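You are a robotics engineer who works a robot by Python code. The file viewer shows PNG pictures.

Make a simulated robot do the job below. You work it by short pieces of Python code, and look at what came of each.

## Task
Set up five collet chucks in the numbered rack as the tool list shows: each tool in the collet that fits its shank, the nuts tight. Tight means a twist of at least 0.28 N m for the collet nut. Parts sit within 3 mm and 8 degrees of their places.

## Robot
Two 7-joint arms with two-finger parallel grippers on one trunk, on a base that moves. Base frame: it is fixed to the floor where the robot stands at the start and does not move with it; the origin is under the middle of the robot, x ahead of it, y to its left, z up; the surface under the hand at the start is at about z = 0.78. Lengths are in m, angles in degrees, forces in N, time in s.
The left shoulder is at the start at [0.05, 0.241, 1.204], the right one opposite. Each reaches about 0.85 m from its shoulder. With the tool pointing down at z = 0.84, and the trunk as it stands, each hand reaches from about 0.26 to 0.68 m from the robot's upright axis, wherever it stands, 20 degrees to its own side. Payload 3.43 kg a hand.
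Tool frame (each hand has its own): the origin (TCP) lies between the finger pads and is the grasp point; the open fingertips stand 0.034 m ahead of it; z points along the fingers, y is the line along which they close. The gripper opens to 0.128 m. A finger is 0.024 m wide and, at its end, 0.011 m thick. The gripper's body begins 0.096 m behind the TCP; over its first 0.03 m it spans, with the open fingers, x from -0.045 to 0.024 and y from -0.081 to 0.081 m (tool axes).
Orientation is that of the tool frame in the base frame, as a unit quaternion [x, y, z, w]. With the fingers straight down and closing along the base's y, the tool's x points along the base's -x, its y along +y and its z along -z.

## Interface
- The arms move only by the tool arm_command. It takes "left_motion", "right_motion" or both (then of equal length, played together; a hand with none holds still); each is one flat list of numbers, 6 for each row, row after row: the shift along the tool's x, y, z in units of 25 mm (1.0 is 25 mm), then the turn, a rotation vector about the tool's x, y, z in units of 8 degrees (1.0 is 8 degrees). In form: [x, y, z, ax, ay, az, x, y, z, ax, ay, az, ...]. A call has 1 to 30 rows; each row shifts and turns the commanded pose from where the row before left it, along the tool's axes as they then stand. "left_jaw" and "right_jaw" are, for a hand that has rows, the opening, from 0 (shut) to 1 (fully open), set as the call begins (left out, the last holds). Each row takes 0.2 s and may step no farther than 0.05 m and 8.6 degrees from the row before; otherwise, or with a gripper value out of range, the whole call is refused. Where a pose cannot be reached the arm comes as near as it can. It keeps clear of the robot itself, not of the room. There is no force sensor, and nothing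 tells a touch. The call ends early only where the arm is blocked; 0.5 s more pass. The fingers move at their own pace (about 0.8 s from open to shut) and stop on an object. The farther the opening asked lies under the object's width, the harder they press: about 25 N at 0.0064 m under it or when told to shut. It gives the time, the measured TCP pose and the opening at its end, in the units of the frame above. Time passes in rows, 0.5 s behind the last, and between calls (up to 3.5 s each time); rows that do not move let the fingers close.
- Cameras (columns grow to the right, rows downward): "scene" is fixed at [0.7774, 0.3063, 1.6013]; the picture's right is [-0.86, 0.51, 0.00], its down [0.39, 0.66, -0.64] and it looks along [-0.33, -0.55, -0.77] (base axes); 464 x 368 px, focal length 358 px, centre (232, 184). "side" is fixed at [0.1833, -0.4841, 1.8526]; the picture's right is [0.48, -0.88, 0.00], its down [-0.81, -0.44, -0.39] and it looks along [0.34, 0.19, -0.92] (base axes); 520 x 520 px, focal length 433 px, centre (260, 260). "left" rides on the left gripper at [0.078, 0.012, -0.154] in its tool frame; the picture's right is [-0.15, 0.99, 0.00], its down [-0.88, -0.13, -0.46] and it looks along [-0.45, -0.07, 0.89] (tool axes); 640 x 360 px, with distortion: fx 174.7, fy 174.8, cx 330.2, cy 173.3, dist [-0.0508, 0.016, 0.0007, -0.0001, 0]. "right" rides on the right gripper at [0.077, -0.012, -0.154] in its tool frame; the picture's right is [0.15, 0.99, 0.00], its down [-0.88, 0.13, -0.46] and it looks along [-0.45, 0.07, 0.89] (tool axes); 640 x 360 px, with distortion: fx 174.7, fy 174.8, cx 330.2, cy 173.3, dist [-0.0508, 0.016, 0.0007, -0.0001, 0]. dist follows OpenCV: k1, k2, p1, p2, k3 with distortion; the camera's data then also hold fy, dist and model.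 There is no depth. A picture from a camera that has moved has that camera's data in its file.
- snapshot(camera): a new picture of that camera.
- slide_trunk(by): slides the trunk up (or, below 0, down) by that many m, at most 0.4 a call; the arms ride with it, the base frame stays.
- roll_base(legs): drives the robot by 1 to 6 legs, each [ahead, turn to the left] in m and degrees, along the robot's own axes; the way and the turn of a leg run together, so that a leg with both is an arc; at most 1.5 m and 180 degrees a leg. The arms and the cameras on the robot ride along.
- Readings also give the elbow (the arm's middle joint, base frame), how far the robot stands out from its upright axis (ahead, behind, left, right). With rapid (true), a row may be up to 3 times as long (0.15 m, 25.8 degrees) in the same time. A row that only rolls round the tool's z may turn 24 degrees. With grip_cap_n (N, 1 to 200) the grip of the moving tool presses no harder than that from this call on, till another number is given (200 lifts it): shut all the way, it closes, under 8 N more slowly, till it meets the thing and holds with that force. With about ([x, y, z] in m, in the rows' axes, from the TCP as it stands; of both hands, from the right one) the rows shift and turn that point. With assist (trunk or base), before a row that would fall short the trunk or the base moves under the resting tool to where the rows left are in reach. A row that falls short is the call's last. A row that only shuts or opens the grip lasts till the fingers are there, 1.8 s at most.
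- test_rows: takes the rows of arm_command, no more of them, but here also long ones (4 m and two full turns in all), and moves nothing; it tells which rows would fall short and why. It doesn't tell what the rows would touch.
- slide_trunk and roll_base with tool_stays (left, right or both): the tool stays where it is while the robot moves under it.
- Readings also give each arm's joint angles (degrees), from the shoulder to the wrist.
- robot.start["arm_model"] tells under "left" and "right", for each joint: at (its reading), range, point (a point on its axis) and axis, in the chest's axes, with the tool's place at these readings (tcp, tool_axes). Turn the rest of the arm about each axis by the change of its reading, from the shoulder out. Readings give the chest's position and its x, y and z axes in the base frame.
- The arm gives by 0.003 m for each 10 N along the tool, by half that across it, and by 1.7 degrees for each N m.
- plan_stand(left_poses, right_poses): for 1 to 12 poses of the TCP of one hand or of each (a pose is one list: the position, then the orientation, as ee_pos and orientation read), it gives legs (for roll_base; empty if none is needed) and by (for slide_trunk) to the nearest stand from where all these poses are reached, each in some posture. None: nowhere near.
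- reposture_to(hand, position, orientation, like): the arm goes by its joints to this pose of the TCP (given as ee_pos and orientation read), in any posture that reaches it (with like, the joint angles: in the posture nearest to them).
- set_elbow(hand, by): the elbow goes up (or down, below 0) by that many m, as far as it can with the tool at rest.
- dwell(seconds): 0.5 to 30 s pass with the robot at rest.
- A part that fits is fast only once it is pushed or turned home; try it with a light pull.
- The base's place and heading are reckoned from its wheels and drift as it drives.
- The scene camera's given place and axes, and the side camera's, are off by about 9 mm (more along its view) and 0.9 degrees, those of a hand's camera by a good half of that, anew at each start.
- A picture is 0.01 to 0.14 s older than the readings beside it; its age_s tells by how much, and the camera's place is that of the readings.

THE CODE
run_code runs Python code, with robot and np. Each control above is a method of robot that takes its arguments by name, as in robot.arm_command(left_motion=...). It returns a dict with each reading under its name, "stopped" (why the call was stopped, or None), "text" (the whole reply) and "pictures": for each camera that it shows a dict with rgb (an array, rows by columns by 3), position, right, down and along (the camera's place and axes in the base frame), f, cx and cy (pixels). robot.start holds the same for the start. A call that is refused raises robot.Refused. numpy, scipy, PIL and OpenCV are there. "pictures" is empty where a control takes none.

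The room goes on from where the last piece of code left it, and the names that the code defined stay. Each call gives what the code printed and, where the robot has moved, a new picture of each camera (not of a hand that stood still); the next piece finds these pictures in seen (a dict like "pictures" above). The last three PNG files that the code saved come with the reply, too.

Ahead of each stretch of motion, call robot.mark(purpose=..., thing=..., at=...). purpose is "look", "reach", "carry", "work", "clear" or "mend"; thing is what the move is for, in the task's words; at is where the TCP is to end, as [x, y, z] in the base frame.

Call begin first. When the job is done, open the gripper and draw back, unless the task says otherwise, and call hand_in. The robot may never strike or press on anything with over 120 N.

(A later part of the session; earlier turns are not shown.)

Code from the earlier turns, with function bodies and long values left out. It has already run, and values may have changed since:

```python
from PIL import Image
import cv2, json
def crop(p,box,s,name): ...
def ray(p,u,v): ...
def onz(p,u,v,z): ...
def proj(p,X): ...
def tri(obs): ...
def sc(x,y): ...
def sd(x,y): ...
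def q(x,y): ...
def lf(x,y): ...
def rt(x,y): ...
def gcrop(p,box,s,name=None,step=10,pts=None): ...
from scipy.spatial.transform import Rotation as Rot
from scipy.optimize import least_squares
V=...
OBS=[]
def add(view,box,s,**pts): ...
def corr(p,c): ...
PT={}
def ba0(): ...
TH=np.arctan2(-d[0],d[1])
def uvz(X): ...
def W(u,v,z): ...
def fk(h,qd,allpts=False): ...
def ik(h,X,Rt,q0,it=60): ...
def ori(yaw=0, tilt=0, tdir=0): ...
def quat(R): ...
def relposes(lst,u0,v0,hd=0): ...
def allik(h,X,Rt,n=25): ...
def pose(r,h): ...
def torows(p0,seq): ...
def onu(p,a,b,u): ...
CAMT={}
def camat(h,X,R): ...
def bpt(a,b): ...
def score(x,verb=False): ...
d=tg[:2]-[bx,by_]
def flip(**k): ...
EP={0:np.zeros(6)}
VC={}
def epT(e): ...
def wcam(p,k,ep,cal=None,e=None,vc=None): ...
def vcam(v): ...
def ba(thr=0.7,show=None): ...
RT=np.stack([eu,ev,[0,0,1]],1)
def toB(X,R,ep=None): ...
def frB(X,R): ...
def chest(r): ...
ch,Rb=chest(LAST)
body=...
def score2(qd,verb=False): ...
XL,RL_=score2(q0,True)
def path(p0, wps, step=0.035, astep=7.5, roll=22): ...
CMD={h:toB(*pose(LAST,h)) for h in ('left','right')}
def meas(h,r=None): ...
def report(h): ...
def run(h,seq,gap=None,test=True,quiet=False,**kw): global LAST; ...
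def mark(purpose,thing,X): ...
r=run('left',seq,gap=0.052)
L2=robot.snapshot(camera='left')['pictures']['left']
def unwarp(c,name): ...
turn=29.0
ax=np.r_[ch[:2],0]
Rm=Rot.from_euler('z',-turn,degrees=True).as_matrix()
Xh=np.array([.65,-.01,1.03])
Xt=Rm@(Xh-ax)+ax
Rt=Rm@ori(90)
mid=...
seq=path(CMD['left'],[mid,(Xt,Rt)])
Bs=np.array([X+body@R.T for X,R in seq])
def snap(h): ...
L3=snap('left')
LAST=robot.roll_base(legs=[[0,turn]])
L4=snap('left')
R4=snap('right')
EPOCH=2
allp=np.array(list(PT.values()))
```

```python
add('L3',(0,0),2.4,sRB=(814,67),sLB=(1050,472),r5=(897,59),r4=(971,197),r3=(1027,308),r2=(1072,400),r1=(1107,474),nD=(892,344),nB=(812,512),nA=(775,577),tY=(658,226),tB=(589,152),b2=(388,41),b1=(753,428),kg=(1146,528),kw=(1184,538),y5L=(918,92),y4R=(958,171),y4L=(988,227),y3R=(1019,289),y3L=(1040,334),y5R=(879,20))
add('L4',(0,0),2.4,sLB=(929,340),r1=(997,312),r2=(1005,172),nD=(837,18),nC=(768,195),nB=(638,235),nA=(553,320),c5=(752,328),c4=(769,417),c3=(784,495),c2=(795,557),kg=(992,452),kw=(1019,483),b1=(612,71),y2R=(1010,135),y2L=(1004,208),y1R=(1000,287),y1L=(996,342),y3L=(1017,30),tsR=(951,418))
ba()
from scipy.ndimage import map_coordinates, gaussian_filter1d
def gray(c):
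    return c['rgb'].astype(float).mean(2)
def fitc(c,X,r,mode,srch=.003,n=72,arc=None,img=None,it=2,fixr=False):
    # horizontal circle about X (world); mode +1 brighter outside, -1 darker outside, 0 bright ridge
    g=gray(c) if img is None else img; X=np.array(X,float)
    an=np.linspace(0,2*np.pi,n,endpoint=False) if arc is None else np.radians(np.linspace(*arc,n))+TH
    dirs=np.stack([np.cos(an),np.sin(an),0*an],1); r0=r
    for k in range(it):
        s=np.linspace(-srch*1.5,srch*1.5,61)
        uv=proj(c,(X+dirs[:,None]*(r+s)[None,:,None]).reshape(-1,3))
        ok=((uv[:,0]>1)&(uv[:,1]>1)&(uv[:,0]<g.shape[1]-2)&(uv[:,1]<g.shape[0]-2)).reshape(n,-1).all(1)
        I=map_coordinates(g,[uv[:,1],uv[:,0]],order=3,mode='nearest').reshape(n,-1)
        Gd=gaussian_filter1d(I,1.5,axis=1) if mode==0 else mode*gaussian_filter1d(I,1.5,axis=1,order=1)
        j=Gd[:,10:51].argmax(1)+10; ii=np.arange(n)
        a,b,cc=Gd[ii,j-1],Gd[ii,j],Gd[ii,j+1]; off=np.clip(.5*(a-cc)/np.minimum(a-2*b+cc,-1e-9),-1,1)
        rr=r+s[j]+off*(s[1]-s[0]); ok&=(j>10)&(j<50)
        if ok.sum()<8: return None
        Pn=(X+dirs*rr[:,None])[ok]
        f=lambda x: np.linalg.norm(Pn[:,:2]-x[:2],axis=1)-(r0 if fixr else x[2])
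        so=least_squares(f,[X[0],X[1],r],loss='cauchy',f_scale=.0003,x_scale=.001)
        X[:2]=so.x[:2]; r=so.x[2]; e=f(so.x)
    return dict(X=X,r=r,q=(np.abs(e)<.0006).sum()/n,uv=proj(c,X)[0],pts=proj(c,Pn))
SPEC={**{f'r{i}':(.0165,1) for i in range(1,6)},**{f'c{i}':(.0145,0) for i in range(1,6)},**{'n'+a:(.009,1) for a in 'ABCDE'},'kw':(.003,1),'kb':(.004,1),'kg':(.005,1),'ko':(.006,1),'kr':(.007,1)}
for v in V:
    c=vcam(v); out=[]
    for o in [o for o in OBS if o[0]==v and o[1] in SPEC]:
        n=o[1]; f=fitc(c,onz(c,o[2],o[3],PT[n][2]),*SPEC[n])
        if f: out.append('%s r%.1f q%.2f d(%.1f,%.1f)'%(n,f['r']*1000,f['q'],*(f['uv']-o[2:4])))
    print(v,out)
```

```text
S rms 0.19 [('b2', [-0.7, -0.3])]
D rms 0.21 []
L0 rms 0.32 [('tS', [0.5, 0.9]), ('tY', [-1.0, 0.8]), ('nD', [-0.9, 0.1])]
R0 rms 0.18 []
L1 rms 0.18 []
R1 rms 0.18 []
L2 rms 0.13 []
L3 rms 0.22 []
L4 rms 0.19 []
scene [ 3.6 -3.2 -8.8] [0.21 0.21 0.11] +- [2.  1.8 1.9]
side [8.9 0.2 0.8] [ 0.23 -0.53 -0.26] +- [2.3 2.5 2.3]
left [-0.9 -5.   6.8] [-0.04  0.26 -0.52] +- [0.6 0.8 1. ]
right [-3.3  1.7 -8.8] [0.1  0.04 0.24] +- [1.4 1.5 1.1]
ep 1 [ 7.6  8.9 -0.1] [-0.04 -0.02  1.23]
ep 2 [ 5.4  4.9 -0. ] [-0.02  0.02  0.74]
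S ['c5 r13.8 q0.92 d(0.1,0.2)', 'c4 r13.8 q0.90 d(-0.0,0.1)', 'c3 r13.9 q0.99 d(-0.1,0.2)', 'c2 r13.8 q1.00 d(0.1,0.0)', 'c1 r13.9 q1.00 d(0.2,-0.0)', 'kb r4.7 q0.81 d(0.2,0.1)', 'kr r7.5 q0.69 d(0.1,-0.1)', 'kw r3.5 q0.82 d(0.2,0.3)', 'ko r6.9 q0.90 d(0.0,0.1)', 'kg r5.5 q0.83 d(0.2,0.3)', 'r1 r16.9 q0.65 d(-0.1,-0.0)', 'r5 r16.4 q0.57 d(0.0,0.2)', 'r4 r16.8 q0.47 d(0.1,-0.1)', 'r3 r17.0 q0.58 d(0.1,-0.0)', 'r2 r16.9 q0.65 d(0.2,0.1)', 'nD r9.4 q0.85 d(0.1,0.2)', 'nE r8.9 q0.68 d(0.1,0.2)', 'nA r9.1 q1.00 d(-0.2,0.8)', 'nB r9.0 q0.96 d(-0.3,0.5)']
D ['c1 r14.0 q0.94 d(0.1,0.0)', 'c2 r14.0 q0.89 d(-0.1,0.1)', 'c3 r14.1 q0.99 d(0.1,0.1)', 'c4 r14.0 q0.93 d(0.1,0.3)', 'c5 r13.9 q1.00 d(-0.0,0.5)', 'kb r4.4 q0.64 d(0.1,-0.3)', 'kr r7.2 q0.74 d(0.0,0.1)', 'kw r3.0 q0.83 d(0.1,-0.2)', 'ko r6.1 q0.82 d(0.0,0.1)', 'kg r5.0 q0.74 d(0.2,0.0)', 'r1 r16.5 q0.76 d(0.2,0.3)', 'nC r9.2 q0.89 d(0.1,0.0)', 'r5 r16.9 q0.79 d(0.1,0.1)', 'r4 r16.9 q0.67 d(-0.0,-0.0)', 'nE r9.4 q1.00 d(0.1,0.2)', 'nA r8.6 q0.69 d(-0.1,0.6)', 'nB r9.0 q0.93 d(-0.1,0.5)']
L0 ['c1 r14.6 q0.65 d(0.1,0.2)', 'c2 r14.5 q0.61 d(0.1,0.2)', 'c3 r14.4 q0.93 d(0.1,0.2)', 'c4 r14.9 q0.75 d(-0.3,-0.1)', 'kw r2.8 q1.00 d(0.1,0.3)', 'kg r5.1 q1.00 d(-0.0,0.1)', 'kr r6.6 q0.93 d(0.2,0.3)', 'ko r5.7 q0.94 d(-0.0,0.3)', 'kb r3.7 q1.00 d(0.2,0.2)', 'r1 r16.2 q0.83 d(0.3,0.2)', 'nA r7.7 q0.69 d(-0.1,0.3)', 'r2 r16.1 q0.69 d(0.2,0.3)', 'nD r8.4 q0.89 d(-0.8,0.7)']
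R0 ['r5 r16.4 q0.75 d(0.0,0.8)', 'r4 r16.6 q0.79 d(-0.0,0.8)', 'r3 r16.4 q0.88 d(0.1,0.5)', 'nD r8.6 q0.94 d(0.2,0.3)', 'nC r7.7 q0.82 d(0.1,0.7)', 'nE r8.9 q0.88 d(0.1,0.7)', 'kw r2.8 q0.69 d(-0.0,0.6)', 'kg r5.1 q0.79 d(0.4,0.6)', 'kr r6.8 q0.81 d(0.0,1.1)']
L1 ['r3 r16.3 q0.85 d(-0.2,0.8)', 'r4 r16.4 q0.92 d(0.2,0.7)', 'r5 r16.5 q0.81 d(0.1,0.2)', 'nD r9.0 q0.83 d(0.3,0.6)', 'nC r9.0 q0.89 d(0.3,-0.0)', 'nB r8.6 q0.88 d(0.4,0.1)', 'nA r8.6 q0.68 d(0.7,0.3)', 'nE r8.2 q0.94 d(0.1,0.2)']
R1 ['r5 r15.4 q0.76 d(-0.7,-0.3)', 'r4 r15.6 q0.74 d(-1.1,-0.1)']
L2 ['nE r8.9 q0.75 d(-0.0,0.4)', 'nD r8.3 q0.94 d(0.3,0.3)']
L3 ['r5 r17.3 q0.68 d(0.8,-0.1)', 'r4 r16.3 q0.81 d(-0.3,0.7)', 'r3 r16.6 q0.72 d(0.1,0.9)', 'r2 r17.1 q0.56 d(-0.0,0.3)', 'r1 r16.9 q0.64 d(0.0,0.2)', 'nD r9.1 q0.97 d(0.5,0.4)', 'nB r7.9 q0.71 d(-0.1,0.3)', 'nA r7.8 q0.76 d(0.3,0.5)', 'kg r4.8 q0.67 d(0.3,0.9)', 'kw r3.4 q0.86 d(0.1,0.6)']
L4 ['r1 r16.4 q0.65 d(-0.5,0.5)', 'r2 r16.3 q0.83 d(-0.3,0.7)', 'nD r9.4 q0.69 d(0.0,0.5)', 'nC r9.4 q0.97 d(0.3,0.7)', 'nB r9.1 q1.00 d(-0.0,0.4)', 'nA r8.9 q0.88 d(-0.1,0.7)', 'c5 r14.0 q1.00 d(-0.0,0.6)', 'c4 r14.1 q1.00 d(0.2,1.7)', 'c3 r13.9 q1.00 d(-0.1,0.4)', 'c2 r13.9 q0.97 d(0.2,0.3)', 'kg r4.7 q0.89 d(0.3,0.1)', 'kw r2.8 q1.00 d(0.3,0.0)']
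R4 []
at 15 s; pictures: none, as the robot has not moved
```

```python
SPEC.update({**{f'r{i}':(.0166,1) for i in range(1,6)},**{f'c{i}':(.014,0) for i in range(1,6)}})
def refine(v):
    c=vcam(v)
    for i,o in enumerate(OBS):
        if o[0]!=v: continue
        n=o[1]; f=fitc(c,onz(c,o[2],o[3],PT[n][2]),*SPEC[n]) if n in SPEC else None
        OBS[i]=(v,n,*f['uv'],.15) if f and f['q']>.6 else (v,n,o[2],o[3],.6)
for v in V: refine(v)
ba(thr=.8)
for n in SPEC: print(n,uvz(PT[n]))
gcrop(L4,(285,100,350,185),14,'a.png')
gcrop(R4,(500,150,640,260),9,'b.png')
gcrop(R4,(400,90,640,200),6,'c.png')
```

```text
S rms 0.19 []
D rms 0.21 []
L0 rms 0.28 [('corner', [0.1, 0.9]), ('tS', [0.6, 0.9]), ('tY', [-0.8, 0.9])]
R0 rms 0.24 []
L1 rms 0.18 []
R1 rms 0.20 []
L2 rms 0.13 []
L3 rms 0.22 []
L4 rms 0.17 []
scene [ 3.6 -4.1 -6.5] [0.17 0.2  0.11] +- [1.8 1.5 1.8]
side [5.7 0.6 1.8] [ 0.36 -0.43 -0.29] +- [2.2 2.3 2.2]
left [-0.7 -5.6  7.3] [-0.07  0.26 -0.54] +- [0.6 0.8 1. ]
right [-1.8  2.5 -8.5] [0.14 0.05 0.23] +- [1.4 1.5 1.1]
ep 1 [ 8.2 10.9 -0. ] [-0.07 -0.01  1.24]
ep 2 [5.6 6.  0. ] [-0.    0.03  0.65]
r1 [ 0.4984 -0.0004  0.8596]
r2 [ 0.4993 -0.0951  0.8594]
r3 [ 0.4995 -0.1902  0.8587]
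r4 [ 0.5003 -0.2851  0.8585]
r5 [ 0.5005 -0.3801  0.859 ]
c1 [0.6768 0.2464 0.9077]
c2 [0.6773 0.1786 0.9078]
c3 [0.6777 0.1107 0.9077]
c4 [0.678  0.0425 0.9077]
c5 [ 0.6784 -0.0253  0.9074]
nA [ 0.87   -0.0312  0.8025]
nB [ 0.7718 -0.0893  0.8024]
nC [ 0.6601 -0.1026  0.802 ]
nD [ 0.5958 -0.2055  0.8023]
nE [ 0.5734 -0.6397  0.8017]
kw [0.4382 0.2013 0.8158]
kb [0.5667 0.2027 0.8164]
kg [0.4703 0.1576 0.8157]
ko [0.5343 0.1577 0.816 ]
kr [0.5021 0.2014 0.8162]
at 15 s; pictures: a.png, b.png, c.png
```

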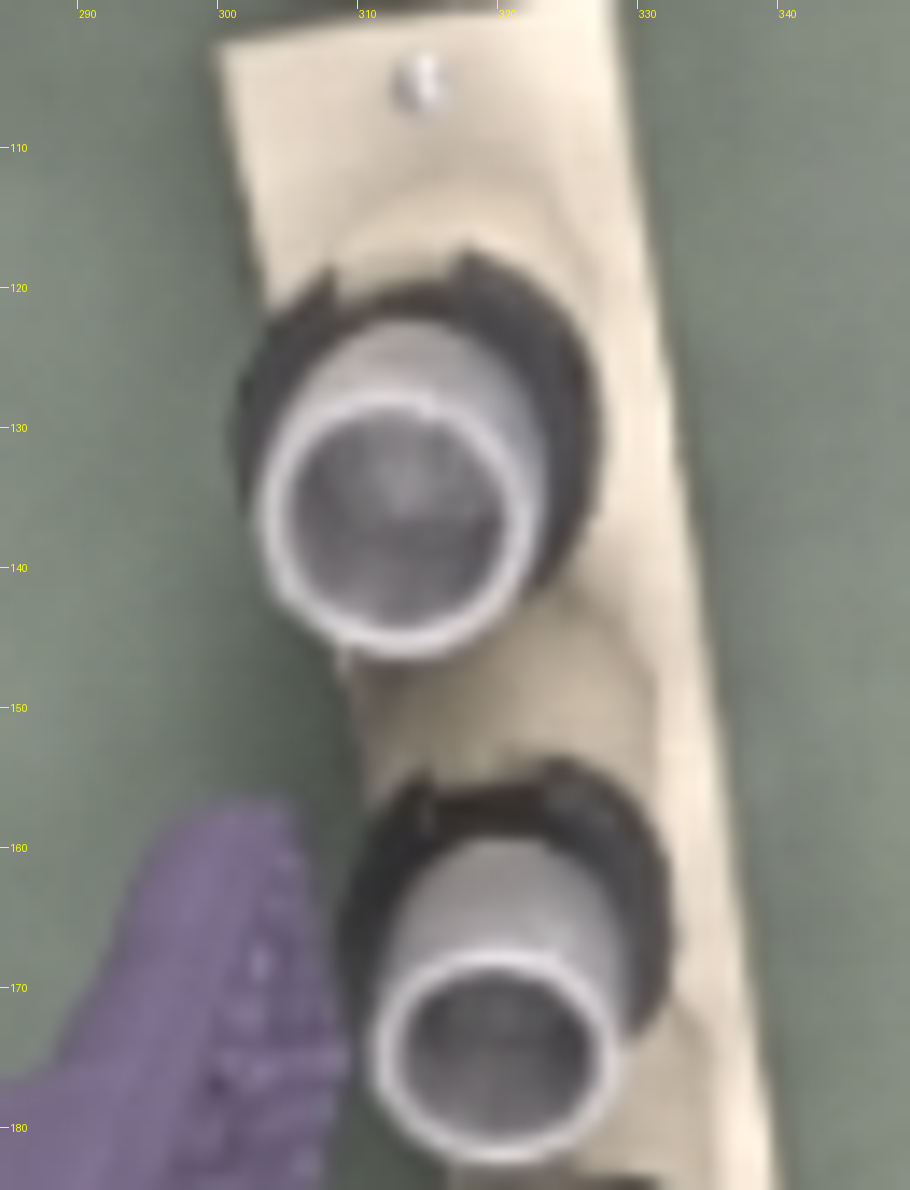

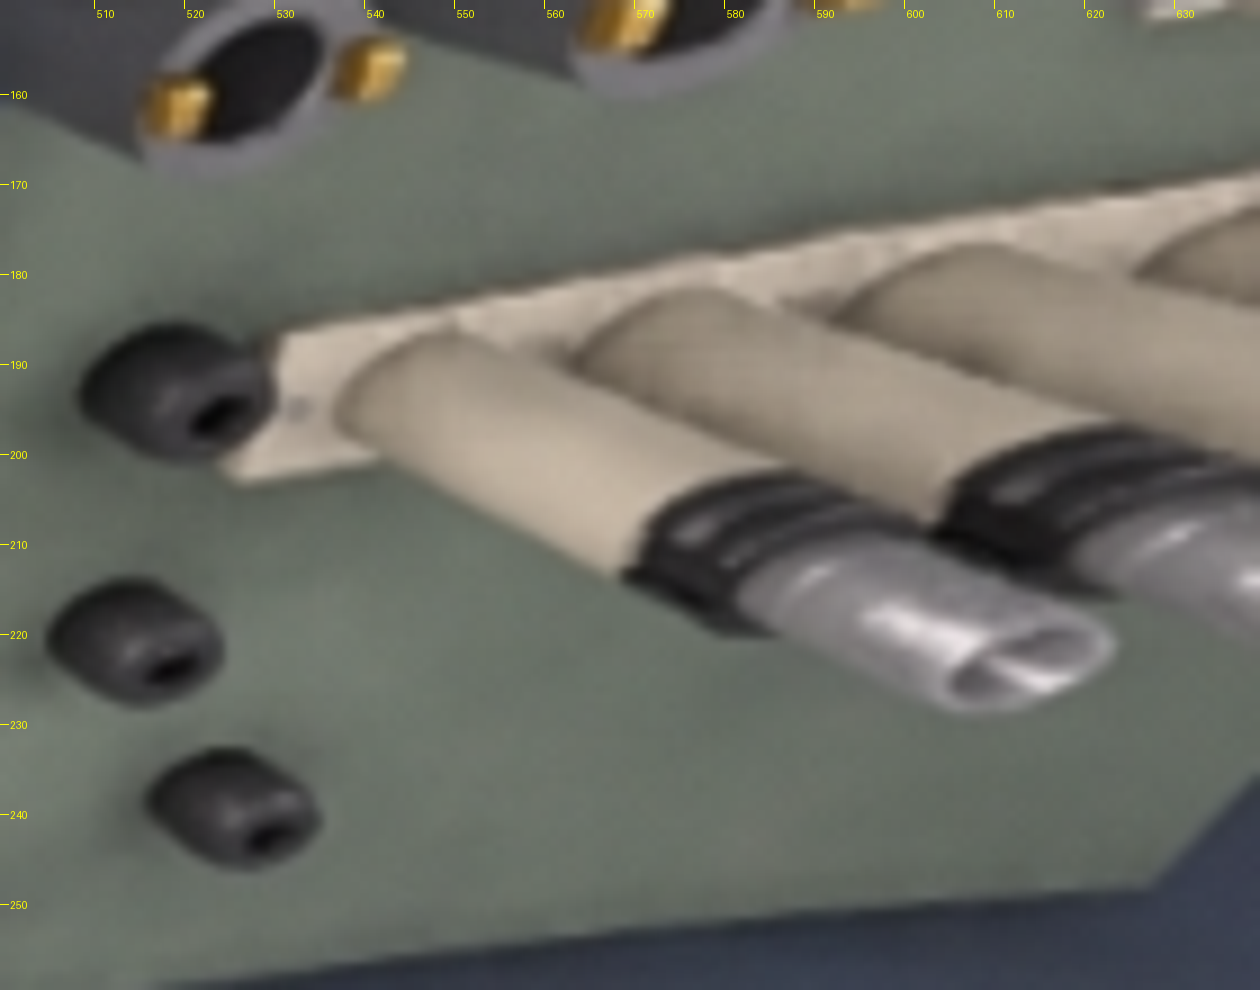

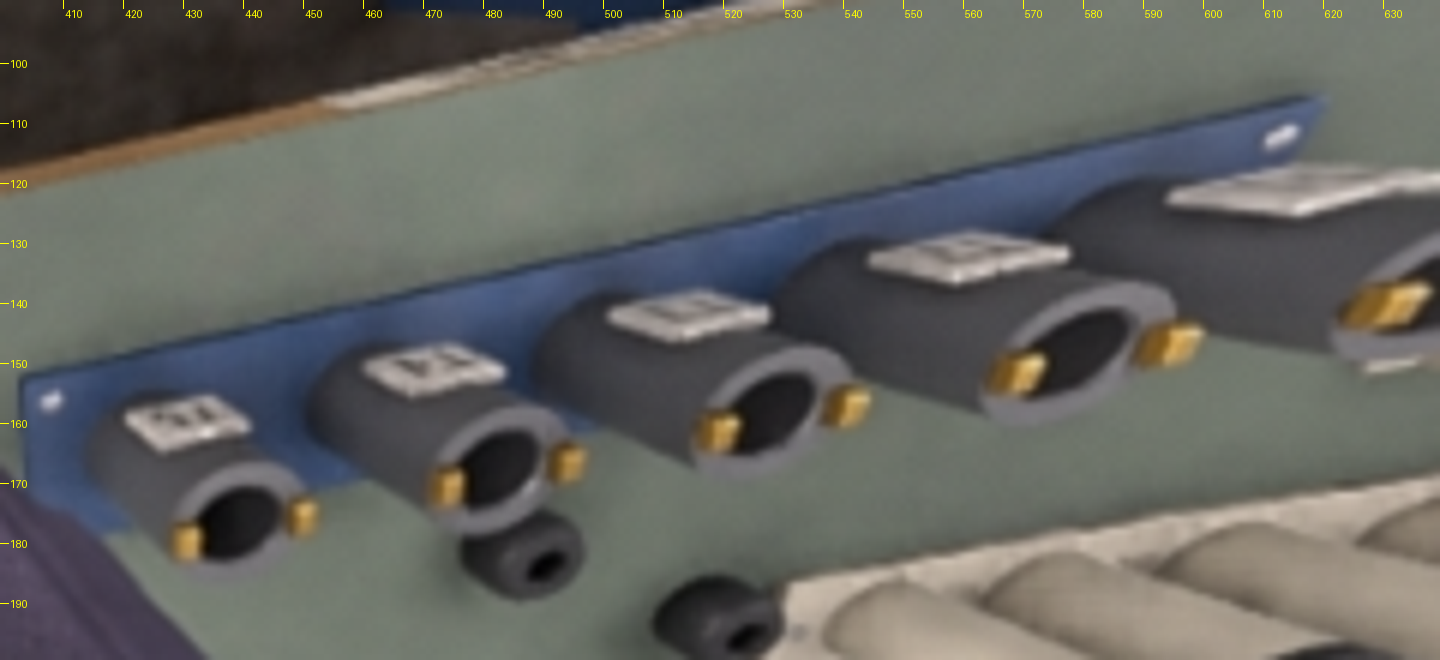

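```python
add('R4',(400,90),6,r5=(240,520),r4=(498,470),r3=(767,413),r2=(1077,350),sRF=(51,400),sLF=(1281,136),nD=(543,563),nC=(743,635))
add('R4',(500,150),9,nB=(172,668),nA=(266,838),c5=(1026,663))
refine('R4'); ba(show=['R4'])
def B2W(X): return np.asarray(X)@RT.T
def PB(n): return PT[n]@RT
def circ(X,r,z=None,n=60):
    a=np.linspace(0,2*np.pi,n,endpoint=False); return B2W(np.stack([X[0]+r*np.cos(a),X[1]+r*np.sin(a),np.full(n,X[2] if z is None else z)],1))
def rect(c,X,half=.035,px=400,mark_r=()):
    a,b=np.meshgrid(np.linspace(half,-half,px),np.linspace(half,-half,px))   # up=+u, left=+v
    Xb=np.stack([X[0]+b,X[1]+a,np.full_like(a,X[2])],-1).reshape(-1,3)
    uv=proj(c,B2W(Xb)).reshape(px,px,2).astype(np.float32)
    im=cv2.remap(c['rgb'],uv[...,0],uv[...,1],cv2.INTER_CUBIC).copy(); m=(px-1)/2
    for t in np.arange(-half,half,.001)[::2]:
        k=int(round(m+t/half*m)); im[int(m),k]=(0,255,0); im[k,int(m)]=(0,255,0)
    for r in mark_r:
        for t in np.linspace(0,2*np.pi,48): im[int(round(m+np.sin(t)*r/half*m)),int(round(m+np.cos(t)*r/half*m))]=(255,0,0)
    return im
def around(c,X,half=30,s=8,pts=None):
    u,v=proj(c,B2W(X))[0]; u=int(u);v=int(v)
    return np.array(gcrop(c,(u-half,v-half,u+half,v+half),s,pts=None if pts is None else proj(c,pts)))
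def save(name,*rows): Image.fromarray(np.vstack([np.hstack(r) for r in rows])).save(name)
c5=PB('c5'); pts=np.vstack([circ(c5,.016),circ(c5,.023,.870),circ(c5,.023,.854)])
save('a.png',[around(vcam('R4'),c5-[0,0,.03],40,7,pts),around(vcam('D'),c5-[0,0,.03],20,14,pts)])
c=vcam('L4')
save('b.png',[rect(c,np.r_[PB(n)[:2],.868],mark_r=[.023]) for n in ('c5','c4','c3')],[rect(c,np.r_[PB('r1')[:2],.866],mark_r=[.023]),rect(c,np.r_[PB('r2')[:2],.866],mark_r=[.023]),rect(vcam('L3'),np.r_[PB('r4')[:2],.866],mark_r=[.023])])
```

```text
R4 rms 0.29 [('r2', [-0.5, 0.9])]
scene [ 3.5 -3.9 -7. ] [0.17 0.21 0.11] +- [1.8 1.5 1.7]
side [5.3 0.3 1.7] [ 0.36 -0.42 -0.29] +- [2.2 2.2 2.2]
left [-0.4 -5.4  7. ] [-0.06  0.26 -0.53] +- [0.6 0.8 1. ]
right [-1.2  2.7 -8.5] [0.11 0.03 0.23] +- [1.3 1.4 1.1]
ep 1 [ 8.3 11.2 -0.1] [-0.06 -0.01  1.24]
ep 2 [6.5 6.2 0. ] [-0.01  0.04  0.67]
at 15 s; pictures: a.png, b.png
```

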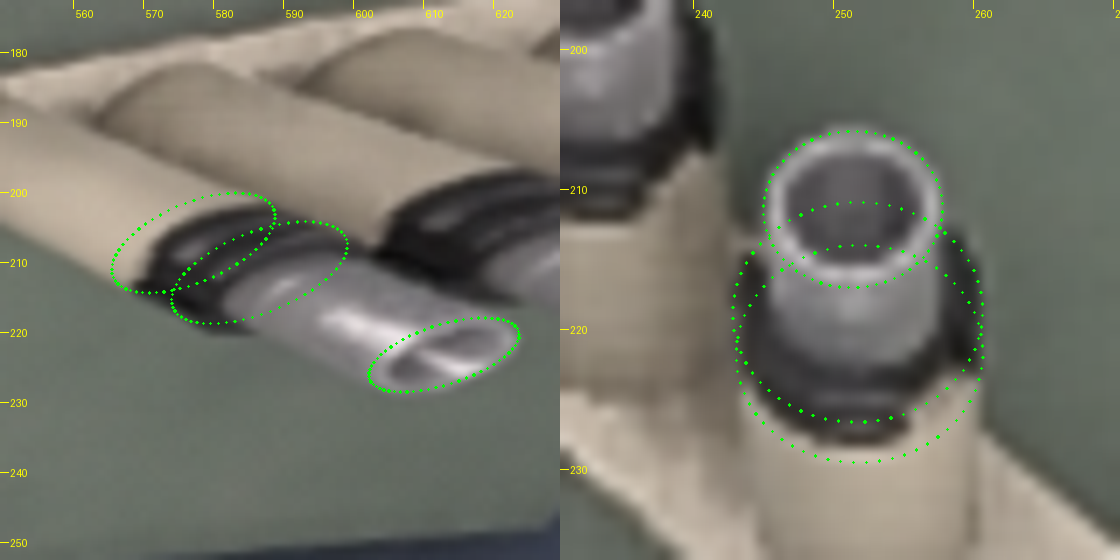

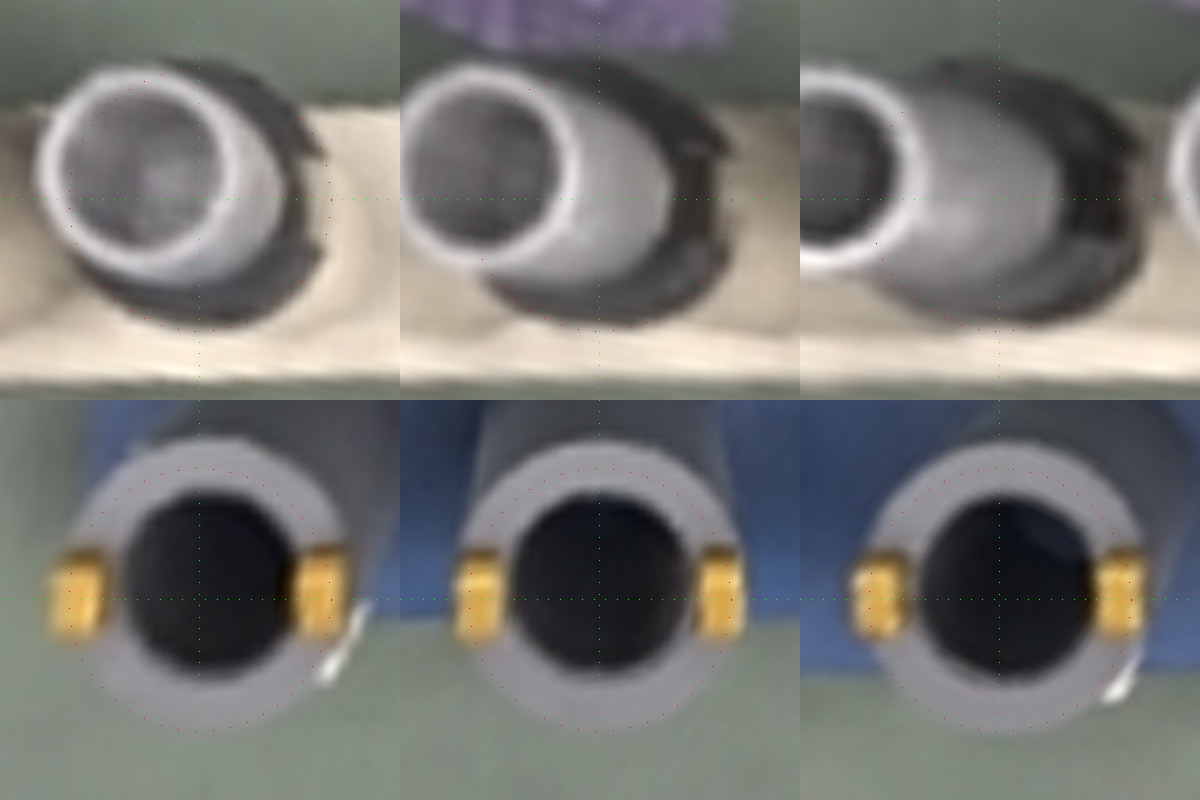

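```python
def flow(p0,wps,vmax=.042,acc=.016,amax=7.8,blend=.025):
    # wps: (X,R[,speed per row]); corners rounded, speed eased
    Xs=[np.array(p0[0],float)]+[np.array(w[0],float) for w in wps]; Rs=[p0[1]]+[w[1] for w in wps]; sp=[w[2] if len(w)>2 else vmax for w in wps]
    pts=[];n=60
    for i in range(len(wps)):
        rv=Rot.from_matrix(Rs[i].T@Rs[i+1]).as_rotvec()
        for k in range(1 if i else 0,n+1):
            t=k/n; X=Xs[i]+(Xs[i+1]-Xs[i])*t; Ls=np.linalg.norm(Xs[i+1]-Xs[i])
            for c,dist in ((i,t*Ls),(i+1,(1-t)*Ls)):
                if 0<c<len(wps):
                    a=Xs[c]-Xs[c-1];b=Xs[c+1]-Xs[c];la,lb=np.linalg.norm(a),np.linalg.norm(b); bl=min(blend,la/2,lb/2)
                    if bl>1e-4 and dist<bl: X=X+(b/lb-a/la)*(bl-dist)**2/(4*bl)
            pts.append((X,Rs[i]@Rot.from_rotvec(rv*t).as_matrix(),sp[i],rv/n))
    dx=np.array([np.linalg.norm(b[0]-a[0]) for a,b in zip(pts,pts[1:])]); da=np.degrees([np.linalg.norm(b[3]) for b in pts[1:]])
    ds=np.maximum(np.maximum(dx,da/amax*vmax),1e-7); v=np.array([min(vmax,b[2]*s/max(x,1e-9)) for b,s,x in zip(pts[1:],ds,dx)])
    vv=np.r_[acc*.7,np.minimum(v[:-1],v[1:]),min(acc*.4,v[-1])]; vv[0]=min(vv[0],v[0])
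    for i in range(1,len(vv)): vv[i]=min(vv[i],np.sqrt(vv[i-1]**2+2*acc*ds[i-1]))
    for i in range(len(vv)-2,-1,-1): vv[i]=min(vv[i],np.sqrt(vv[i+1]**2+2*acc*ds[i]))
    T=np.r_[0,np.cumsum(ds/((vv[1:]+vv[:-1])/2))]; N=max(1,int(np.ceil(T[-1]))); seq=[]
    for t in np.arange(1,N+1)*T[-1]/N:
        j=min(np.searchsorted(T,t,'right')-1,len(T)-2); f=(t-T[j])/(T[j+1]-T[j])
        seq.append((pts[j][0]+(pts[j+1][0]-pts[j][0])*f,pts[j][1]@Rot.from_rotvec(pts[j+1][3]*f).as_matrix()))
    return seq
def go(h,wps,gap=None,fl={},**kw): return run(h,flow(CMD[h],wps,**fl),gap,**kw)
def grip(h,gap,**kw): return run(h,[CMD[h]],gap,test=False,**kw)
NV=[10]
def look(h):
    NV[0]+=1; v=h[0].upper()+str(NV[0]); V[v]=dict(p=snap(h),k=h,ep=EPOCH,pose=pose(LAST,h)); return v
CMD={h:meas(h) for h in ('left','right')}; print(CMD['left'][0],chest(LAST)[0])
c5=PB('c5'); R90=ori(90)
Xg=np.r_[c5[:2],.9125]
mark('reach','collet chuck',Xg)
go('left',[(Xg+[0,0,.05],R90),(Xg,R90,.02)])
v=look('left'); c=vcam(v); print(v)
f=fitc(c,PT['c5'],.014,0); print(f['X']@RT-c5,f['r'],f['q'])
save('a.png',[around(c,c5,50,6,np.vstack([circ(c5,.016),circ(c5,.023,.8755)])),rect(c,np.r_[c5[:2],.8755],px=600,mark_r=[.023])])
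```

```text
[ 0.6532 -0.0139  1.03  ] [ 0.1166 -0.1385  1.2049]
left at [ 0.6783 -0.0246  0.913 ] err mm [-0.3  0.3  0.5] rot [ 0.16 -0.1   0.04] gap 0.052 q [107.0, 51.3, -123.8, 95.5, -81.0, 69.1, -29.2] t 16.2 stopped None
L11
[ 0.0003 -0.0013  0.    ] 0.013857609333474371 1.0
at 16 s; pictures: scene, left, side, a.png
```

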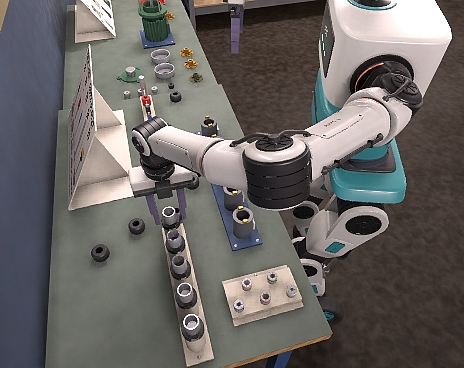

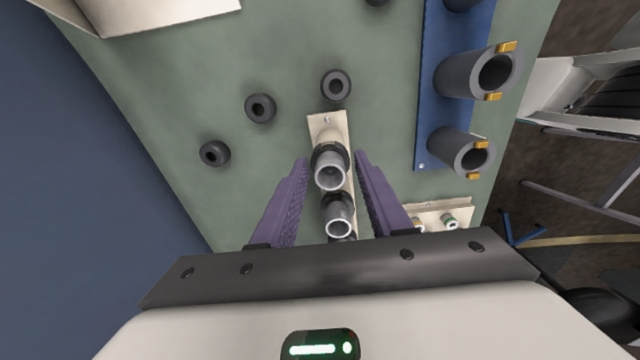

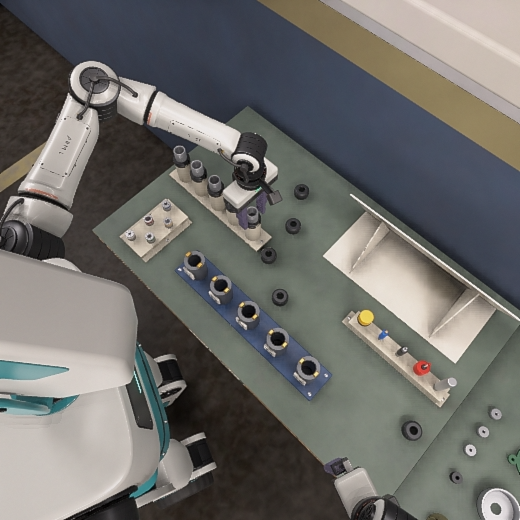

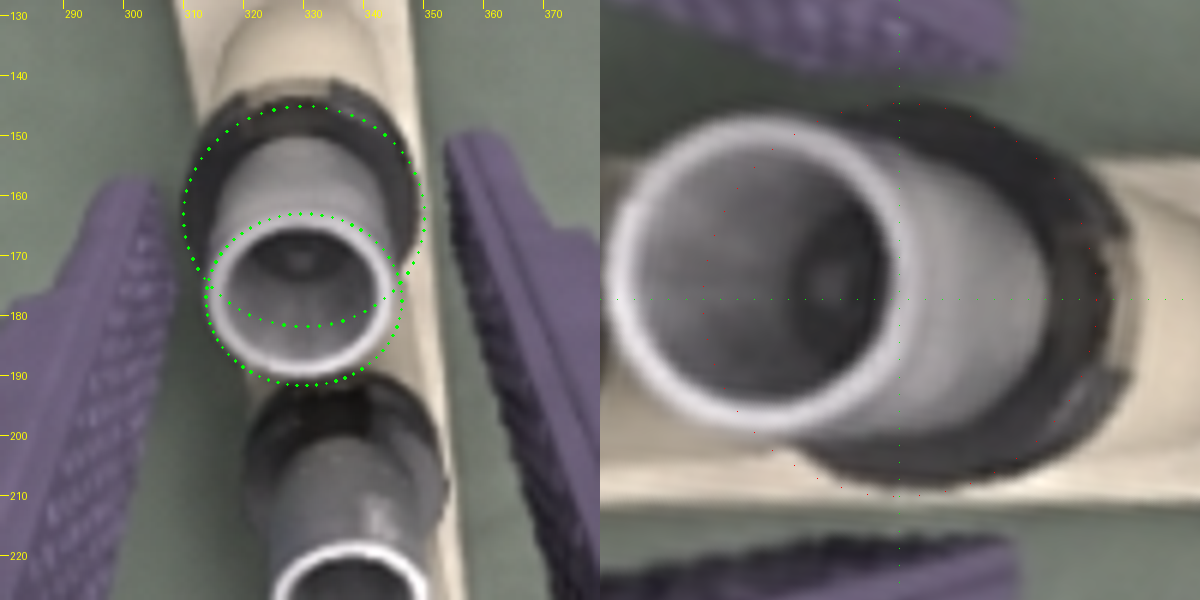

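```python
def occ(v):
    rgb=V[v]['p']['rgb'].astype(int); r,g,b=rgb[...,0],rgb[...,1],rgb[...,2]
    m=((b-g>9)&(r-g>3)).astype(np.uint8); m=cv2.morphologyEx(m,cv2.MORPH_OPEN,np.ones((3,3),np.uint8))
    poly=[(90,360),(135,300),(175,252),(500,222),(545,275),(640,300),(640,360)] if V[v]['k']=='left' else [(90,360),(105,310),(165,225),(190,194),(475,222),(550,330),(560,360)]
    cv2.fillPoly(m,[np.array(poly)],1); return cv2.dilate(m,np.ones((3,3),np.uint8))
def auto(v,names=None,qmin=.65,dmax=.004):
    c=vcam(v); m=occ(v); out=[]
    OBS[:]=[o for o in OBS if not(o[0]==v and (names is None or o[1] in names))]
    for n in (names or SPEC):
        if (PT[n]-c['position'])@c['along']<.05: continue
        uv=np.round(proj(c,circ(PB(n),SPEC[n][0],n=16))).astype(int)
        if (uv<2).any() or (uv[:,0]>637).any() or (uv[:,1]>357).any() or m[uv[:,1],uv[:,0]].mean()>.15: continue
        f=fitc(c,PT[n],*SPEC[n])
        if f and f['q']>qmin and abs(f['r']-SPEC[n][0])<.0011 and np.linalg.norm(f['X']-PT[n])<dmax:
            OBS.append((v,n,*f['uv'],.15 if abs(f['uv'][0]-330)<130 else .3)); out.append((n,((f['X']-PT[n])@RT*1000)[:2].round(1).tolist()))
    print(v,out)
auto('L11'); ba(show=['L11','L4'])
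for n in ('c5','c4','r5','r1'): print(n,PB(n))
print(meas('left')[0])
c=vcam('L11'); X,R=meas('left')
tips=np.array([X+R@[x,y,.034] for x in (-.012,.012) for y in (-.026,.026,-.037,.037)])
gcrop(c,(280,135,385,200),12,'a.png',pts=proj(c,B2W(tips)))
```

```text
L11 [('r1', [1.4, -2.3]), ('r2', [1.0, -1.8]), ('c5', [0.3, -1.3]), ('nA', [1.1, -1.7]), ('nB', [0.9, -1.4]), ('nC', [0.5, -1.7])]
L4 rms 0.17 []
L11 rms 0.11 []
scene [ 3.5 -4.1 -6.8] [0.16 0.19 0.16] +- [1.7 1.4 1.6]
side [5.1 0.9 1.6] [ 0.38 -0.38 -0.27] +- [2.1 2.2 2. ]
left [-0.6 -5.3  7.1] [-0.06  0.25 -0.49] +- [0.5 0.8 1. ]
right [-1.5  2.3 -8.5] [0.06 0.01 0.25] +- [1.2 1.4 1.1]
ep 1 [ 8.2 10.9 -0.1] [-0.07 -0.02  1.25]
ep 2 [6.4 6.4 0. ] [0.01 0.05 0.69]
c5 [ 0.6786 -0.0252  0.9076]
c4 [0.6784 0.0426 0.9078]
r5 [ 0.5006 -0.3801  0.859 ]
r1 [ 0.4987 -0.0003  0.8594]
[ 0.6781 -0.0243  0.913 ]
at 16 s; pictures: a.png
```

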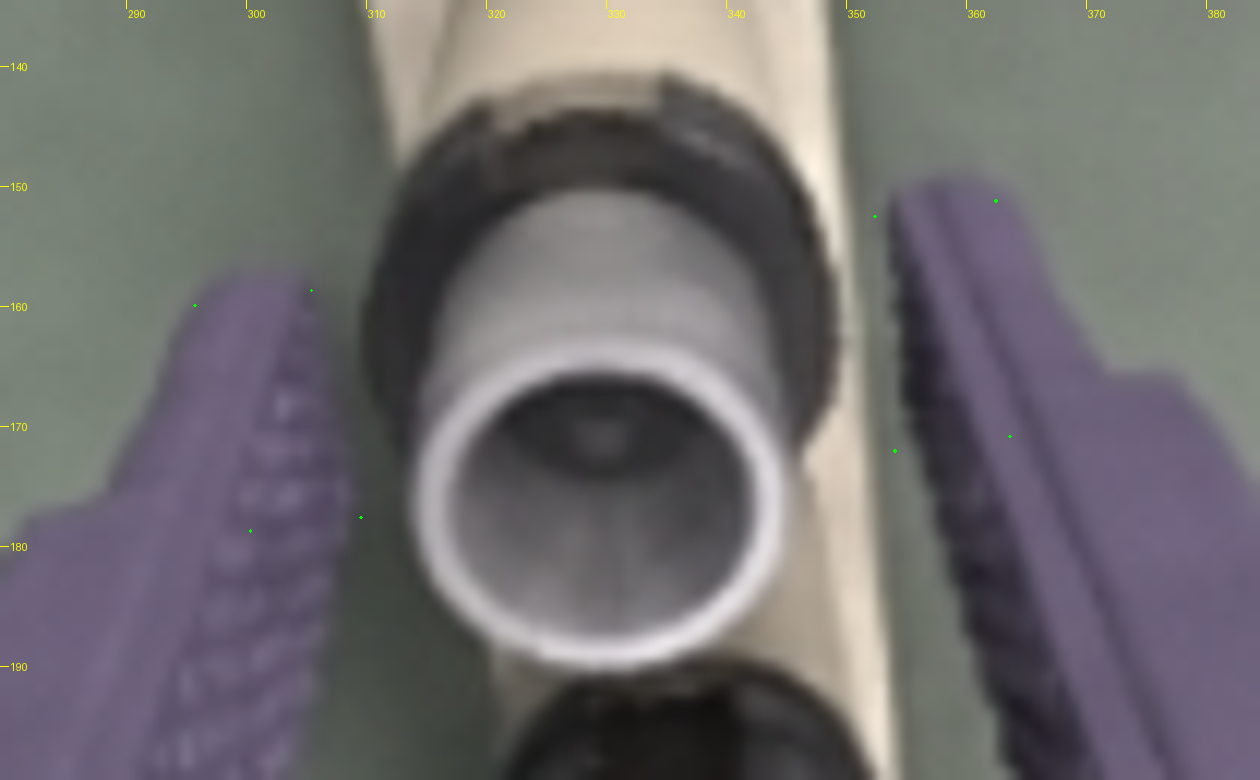

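```python
a=V['L11']['p'];b=seen['left']
print(a['position'],b['position'],a['along'],b['along'],a['age_s'],b['age_s'],np.abs(a['rgb'].astype(int)-b['rgb']).mean(),VC['L11']*1000)
for p in (a,b):
    c=wcam(p,'left',2); f=fitc(c,PT['c5'],.014,0); print(f['uv'],f['X']@RT)
def inhand(h,v,Xt,r,mode,**kw):
    # circle of a held part, in tool axes; Xt is the guess
    X,R=toB(*V[v]['pose']); c=wcam(V[v]['p'],h,EPOCH); f=fitc(c,B2W(X+R@Xt),r,mode,**kw)
    return R.T@(f['X']@RT-X),f['r'],f['q'],f['uv']
print(inhand('left','L11',[0,0,.005],.014,0))
grip('left',.022)
v=look('left'); print(inhand('left',v,[0,0,.005],.014,0))
r5=PB('r5'); Xg=CMD['left'][0]
Xa=np.r_[r5[:2],.9125+.085]
mark('carry','collet chuck',np.r_[r5[:2],.9125])
go('left',[(Xg+[0,0,.095],R90,.03),(Xa+[0,0,.005],R90),(Xa,R90)],fl=dict(blend=.02))
v=look('left'); print(v,inhand('left',v,[0,0,.005],.014,0)); auto(v,[n for n in SPEC if n!='c5'])
```

```text
[ 0.609  -0.2865  1.0666] [ 0.609  -0.2865  1.0666] [ 0.1904  0.416  -0.8892] [ 0.1904  0.416  -0.8892] 0.112 0.112 5.822637442129629 [ 0.1771  0.4616  0.2418 -0.8205  0.991   0.7462]
[329.705  176.9597] [ 0.6788 -0.0259  0.9076]
[329.704  176.9566] [ 0.6788 -0.0259  0.9076]
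(array([ 0.0018, -0.0007,  0.005 ]), np.float64(0.013817324925056594), np.float64(1.0), array([329.705 , 176.9595]))
left at [ 0.6785 -0.0242  0.9131] err mm [-0.1  0.6  0.6] rot [ 0.02 -0.11  0.06] gap 0.0316 q [107.0, 51.4, -123.8, 95.4, -80.9, 69.1, -29.2] t 17.0 stopped None
(array([0.0017, 0.0005, 0.005 ]), np.float64(0.013895946624616892), np.float64(1.0), array([330.9165, 176.7979]))
left at [ 0.4981 -0.3803  0.9997] err mm [-2.5 -0.1  2.2] rot [-0.07 -0.04  0.13] gap 0.0316 q [109.2, -6.0, -109.2, 73.6, -65.2, 76.3, 4.8] t 20.3 stopped None
L13 (array([ 0.0012, -0.0004,  0.005 ]), np.float64(0.0137366188529663), np.float64(1.0), array([330.8966, 176.9067]))
L13 [('r3', [1.0, 1.2])]
at 20 s; pictures: scene, left, side
```

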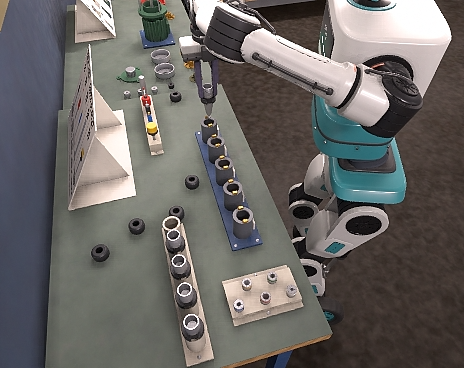

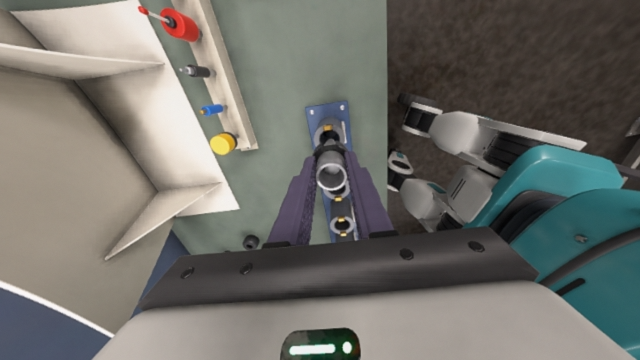

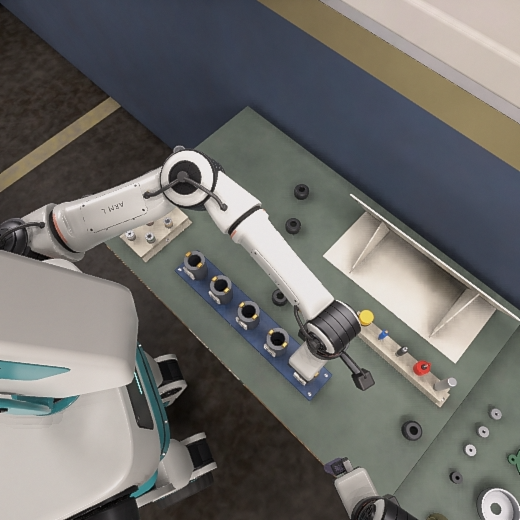

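```python
print(LAST['text'])
for v in ('L11','L12','L13'):
    X,R=V[v]['pose']; p=V[v]['p']; print(v,R.T@(p['position']-X),np.degrees(Rot.from_matrix(CAMT['left'][1].T@R.T@np.stack([p['right'],p['down'],p['along']],1)).as_rotvec()))
print(V['L13']['p']['position'],seen['left']['position'])
t=robot.test_rows(left_motion=[0]*6); print(t['text'])
c=wcam(seen['left'],'left',2)
gcrop(c,(290,90,380,200),10,'a.png',pts=proj(c,np.vstack([[PT[n] for n in ('sRF','sRB','y5R')],circ(PB('r5'),.0166),circ(PB('r5'),.026)])))
Sx=wcam(seen['scene'],'scene',-1,vc=None); X=meas('left')[0]
gcrop(Sx,(185,70,235,150),12,'b.png',step=5,pts=proj(Sx,B2W([X+[0,0,-z] for z in (.005,.037,.053,.1,.11,.12,.13)]+[PB('r5')])))
```

```text
time_s: 20.3
left_ee_pos: [0.3708, -0.5044, 0.9996]
left_orientation: [-0.602, 0.798, -0.001, 0.0]
left_finger_gap: 0.0316
left_joint angles: [109.2, -6.0, -109.2, 73.6, -65.2, 76.3, 4.8]
left_elbow: [0.4596, -0.2216, 1.2963]
right_ee_pos: [0.1672, -0.6667, 1.0357]
right_orientation: [0.323, 0.947, 0.0, 0.0]
right_finger_gap: 0.1279
right_joint angles: [-20.0, 131.3, 13.4, 117.7, 121.5, -64.0, 32.7]
right_elbow: [-0.1055, -0.6258, 1.3912]
left joints allow a turn about the tool's z of: [180.0, -160.0]
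trunk travel left (down, up): [-0.375, 0.026]
robot x, y, heading: [0.0747, -0.1684, -37.2]
stands out: [0.513, 0.28, 0.297, 0.545]
chest position: [0.0714, -0.168, 1.2045]
chest axes: [[0.7935, -0.6086, -0.0004], [0.6086, 0.7935, 0.0002], [0.0002, -0.0004, 1.0]]
L11 [ 0.0801  0.0111 -0.1538] [0.0696 0.0289 0.1714]
L12 [ 0.0804  0.011  -0.1537] [-0.0625  0.0966  0.1688]
L13 [ 0.0795  0.0105 -0.1528] [-0.0502 -0.0592  0.2875]
[ 0.3387 -0.5777  1.1525] [ 0.3387 -0.5777  1.1525]
every row is in reach
at 20 s; pictures: scene, side, a.png, b.png
```

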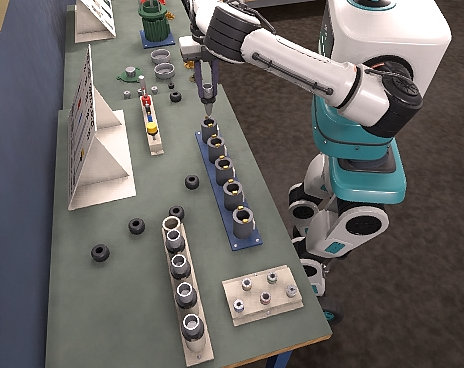

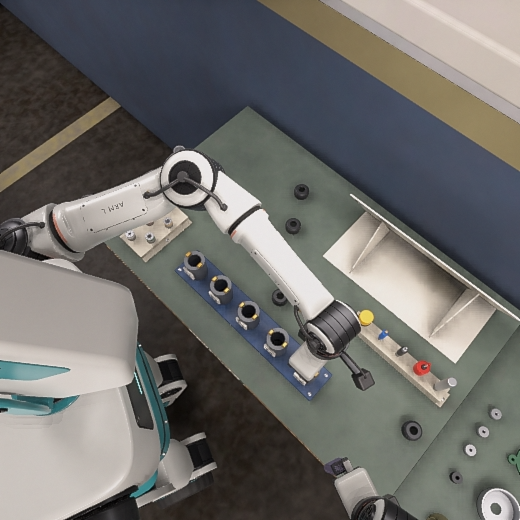

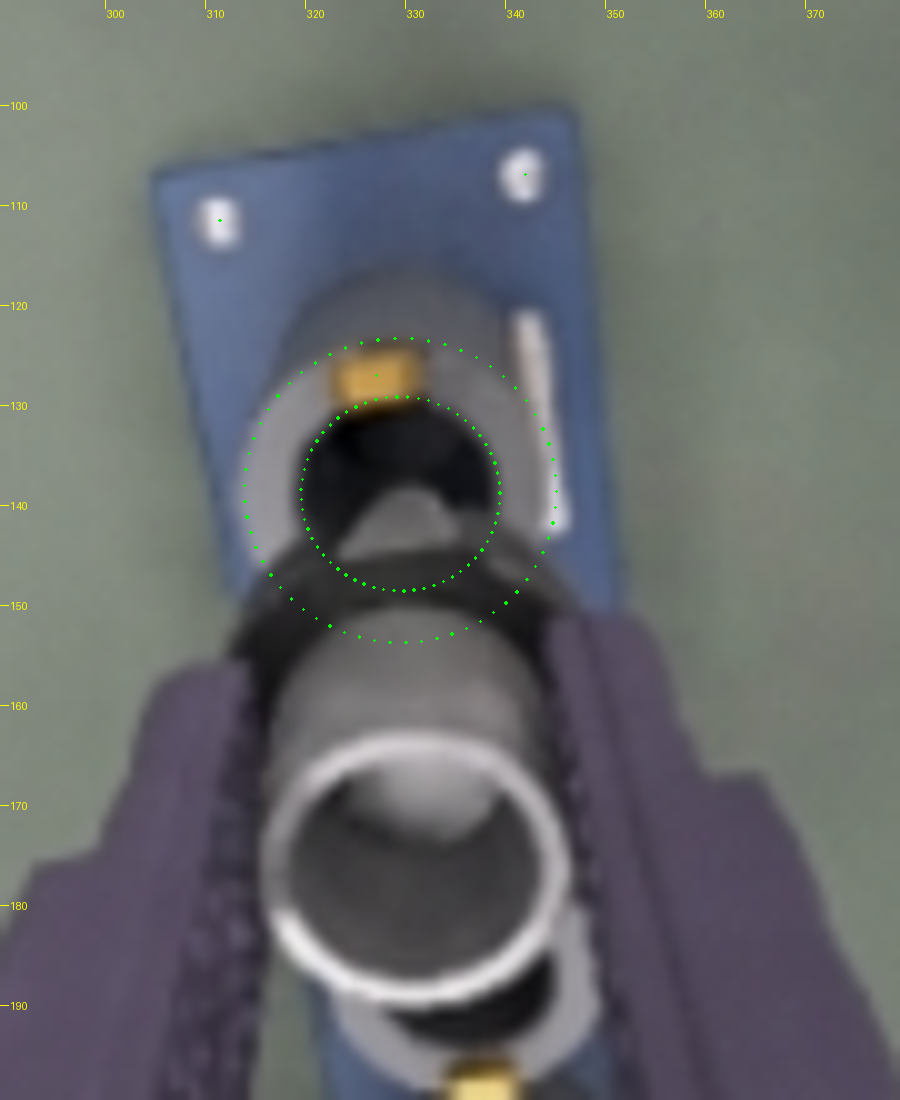

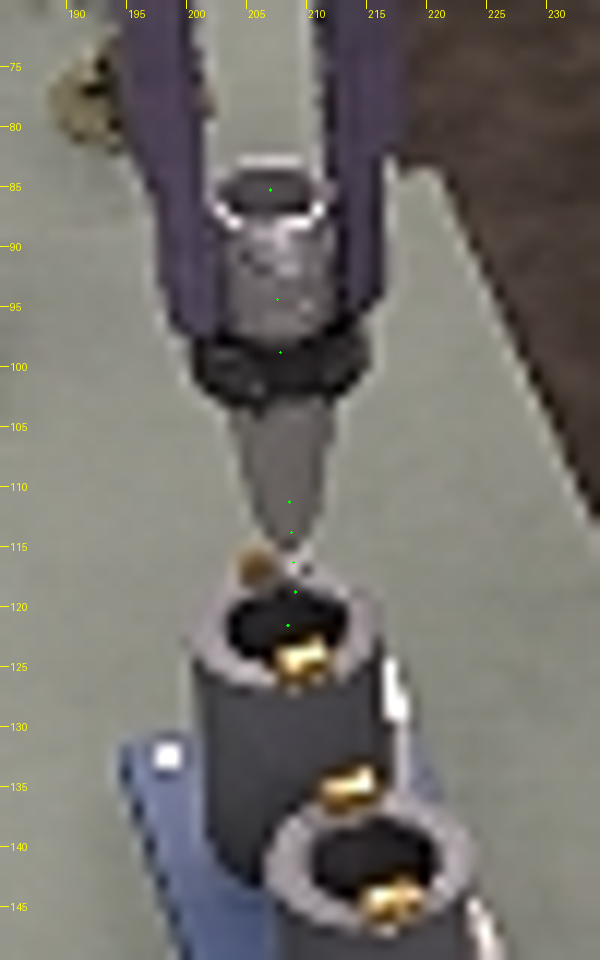

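```python
def mk(x,q_): return np.array(x),Rot.from_quat(q_).as_matrix()
V['L0']['pose']=pose(robot.start,'left');V['R0']['pose']=pose(robot.start,'right')
V['L1']['pose']=mk([0.2672,-0.5623,1.1482],[0.551,0.834,0,0]);V['R1']['pose']=mk([-0.0925,-0.6498,1.0342],[0.553,0.833,0,0])
V['L2']['pose']=mk([0.5905,-0.5675,1.2048],[0.708,-0.546,-0.195,0.403])
V['L4']['pose']=mk([0.6211,-0.195,1.0301],[-0.602,0.798,0.003,0.001]);V['R4']['pose']=mk([0.1667,-0.6663,1.0356],[0.323,0.947,0,0])
NOM={'left':np.array([.078,.012,-.154]),'right':np.array([.077,-.012,-.154])}
def camR(p): 
    U,_,Wt=np.linalg.svd(np.stack([p['right'],p['down'],p['along']],1)); return U@Wt
for v in V:
    if 'pose' in V[v]:
        X,R=V[v]['pose'];p=V[v]['p'];h=V[v]['k']
        print(v,((p['position']-X-R@NOM[h])*1000).round(1),np.degrees(Rot.from_matrix(camR(p)@CAMT[h][1].T@R.T).as_rotvec()).round(2))
```

```text
L0 [ 0.1 -2.7 -0.2] [ 0.  0. -0.]
R0 [-0.7  0.9 -0.8] [-0. -0.  0.]
L1 [-0.5 -2.2 -0.8] [-0.09 -0.04 -0.13]
R1 [0.3 1.4 0.6] [-0.15 -0.1   0.07]
L2 [-0.1  0.1 -1.1] [-0.27  0.08  0.01]
L4 [ 0.5 -0.7  0.5] [-0.04  0.03 -0.23]
R4 [-1.4  0.6 -0.8] [-0.05 -0.09  0.06]
L11 [ 0.2 -2.3 -0.2] [-0.02  0.12 -0.14]
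L12 [ 0.3 -2.6 -0.3] [ 0.12  0.12 -0.11]
L13 [ 1.  -1.8 -1.2] [ 0.08  0.05 -0.28]
at 20 s; pictures: none, as the robot has not moved
```

```python
def pcam(v): return wcam(V[v]['p'],V[v]['k'],V[v]['ep'])
def tcpz(v): return (V[v]['p']['position'][2]+.154+V[v]['pose'][0][2])/2 + EP[V[v]['ep']][2]
def fb(v,X,r,mode,**kw):
    f=fitc(pcam(v),B2W(X),r,mode,**kw)
    if f is None: return None
    f['B']=f['X']@RT; return f
def show(f,n=''): print(n,f['B'],'r %.1f q %.2f'%(f['r']*1000,f['q']),f['uv'].round(2))
v='L13'; Xm=toB(*V[v]['pose'])[0]
fh=fb(v,np.r_[Xm[:2],tcpz(v)-.0052],.014,0); show(fh,'held')
ft=fb(v,PB('r5'),.0166,1,arc=(165,375),fixr=True); show(ft,'socket'); print(PB('r5'))
d=(ft['B']+PB('r5'))/2-fh['B']; d[2]=.9076-fh['B'][2]; print(d)
Xc=CMD['left'][0]; Xe=Xc+d-[0,0,.0005]
go('left',[(np.r_[Xe[:2],Xe[2]+.05],R90,.025),(Xe+[0,0,.014],R90,.02),(Xe,R90,.007)])
v=look('left'); fh=fb(v,np.r_[PB('r5')[:2],.9076],.014,0); show(fh,'held'); print(tcpz(v))
c=pcam(v); gcrop(c,(290,110,380,200),10,'a.png',pts=proj(c,np.vstack([circ(PB('r5'),.023,.8595),circ(PB('r5'),.014,.9076)])))
```

```text
Traceback (most recent call last):
  File "code30", line 10, in <module>
    fh=fb(v,np.r_[Xm[:2],tcpz(v)-.0052],.014,0); show(fh,'held')
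                                                 ~~~~^^^^^^^^^^^
  File "code30", line 8, in show
    def show(f,n=''): print(n,f['B'],'r %.1f q %.2f'%(f['r']*1000,f['q']),f['uv'].round(2))
                              ~^^^^^
TypeError: 'NoneType' object is not subscriptable
at 20 s; pictures: none, as the robot has not moved
```

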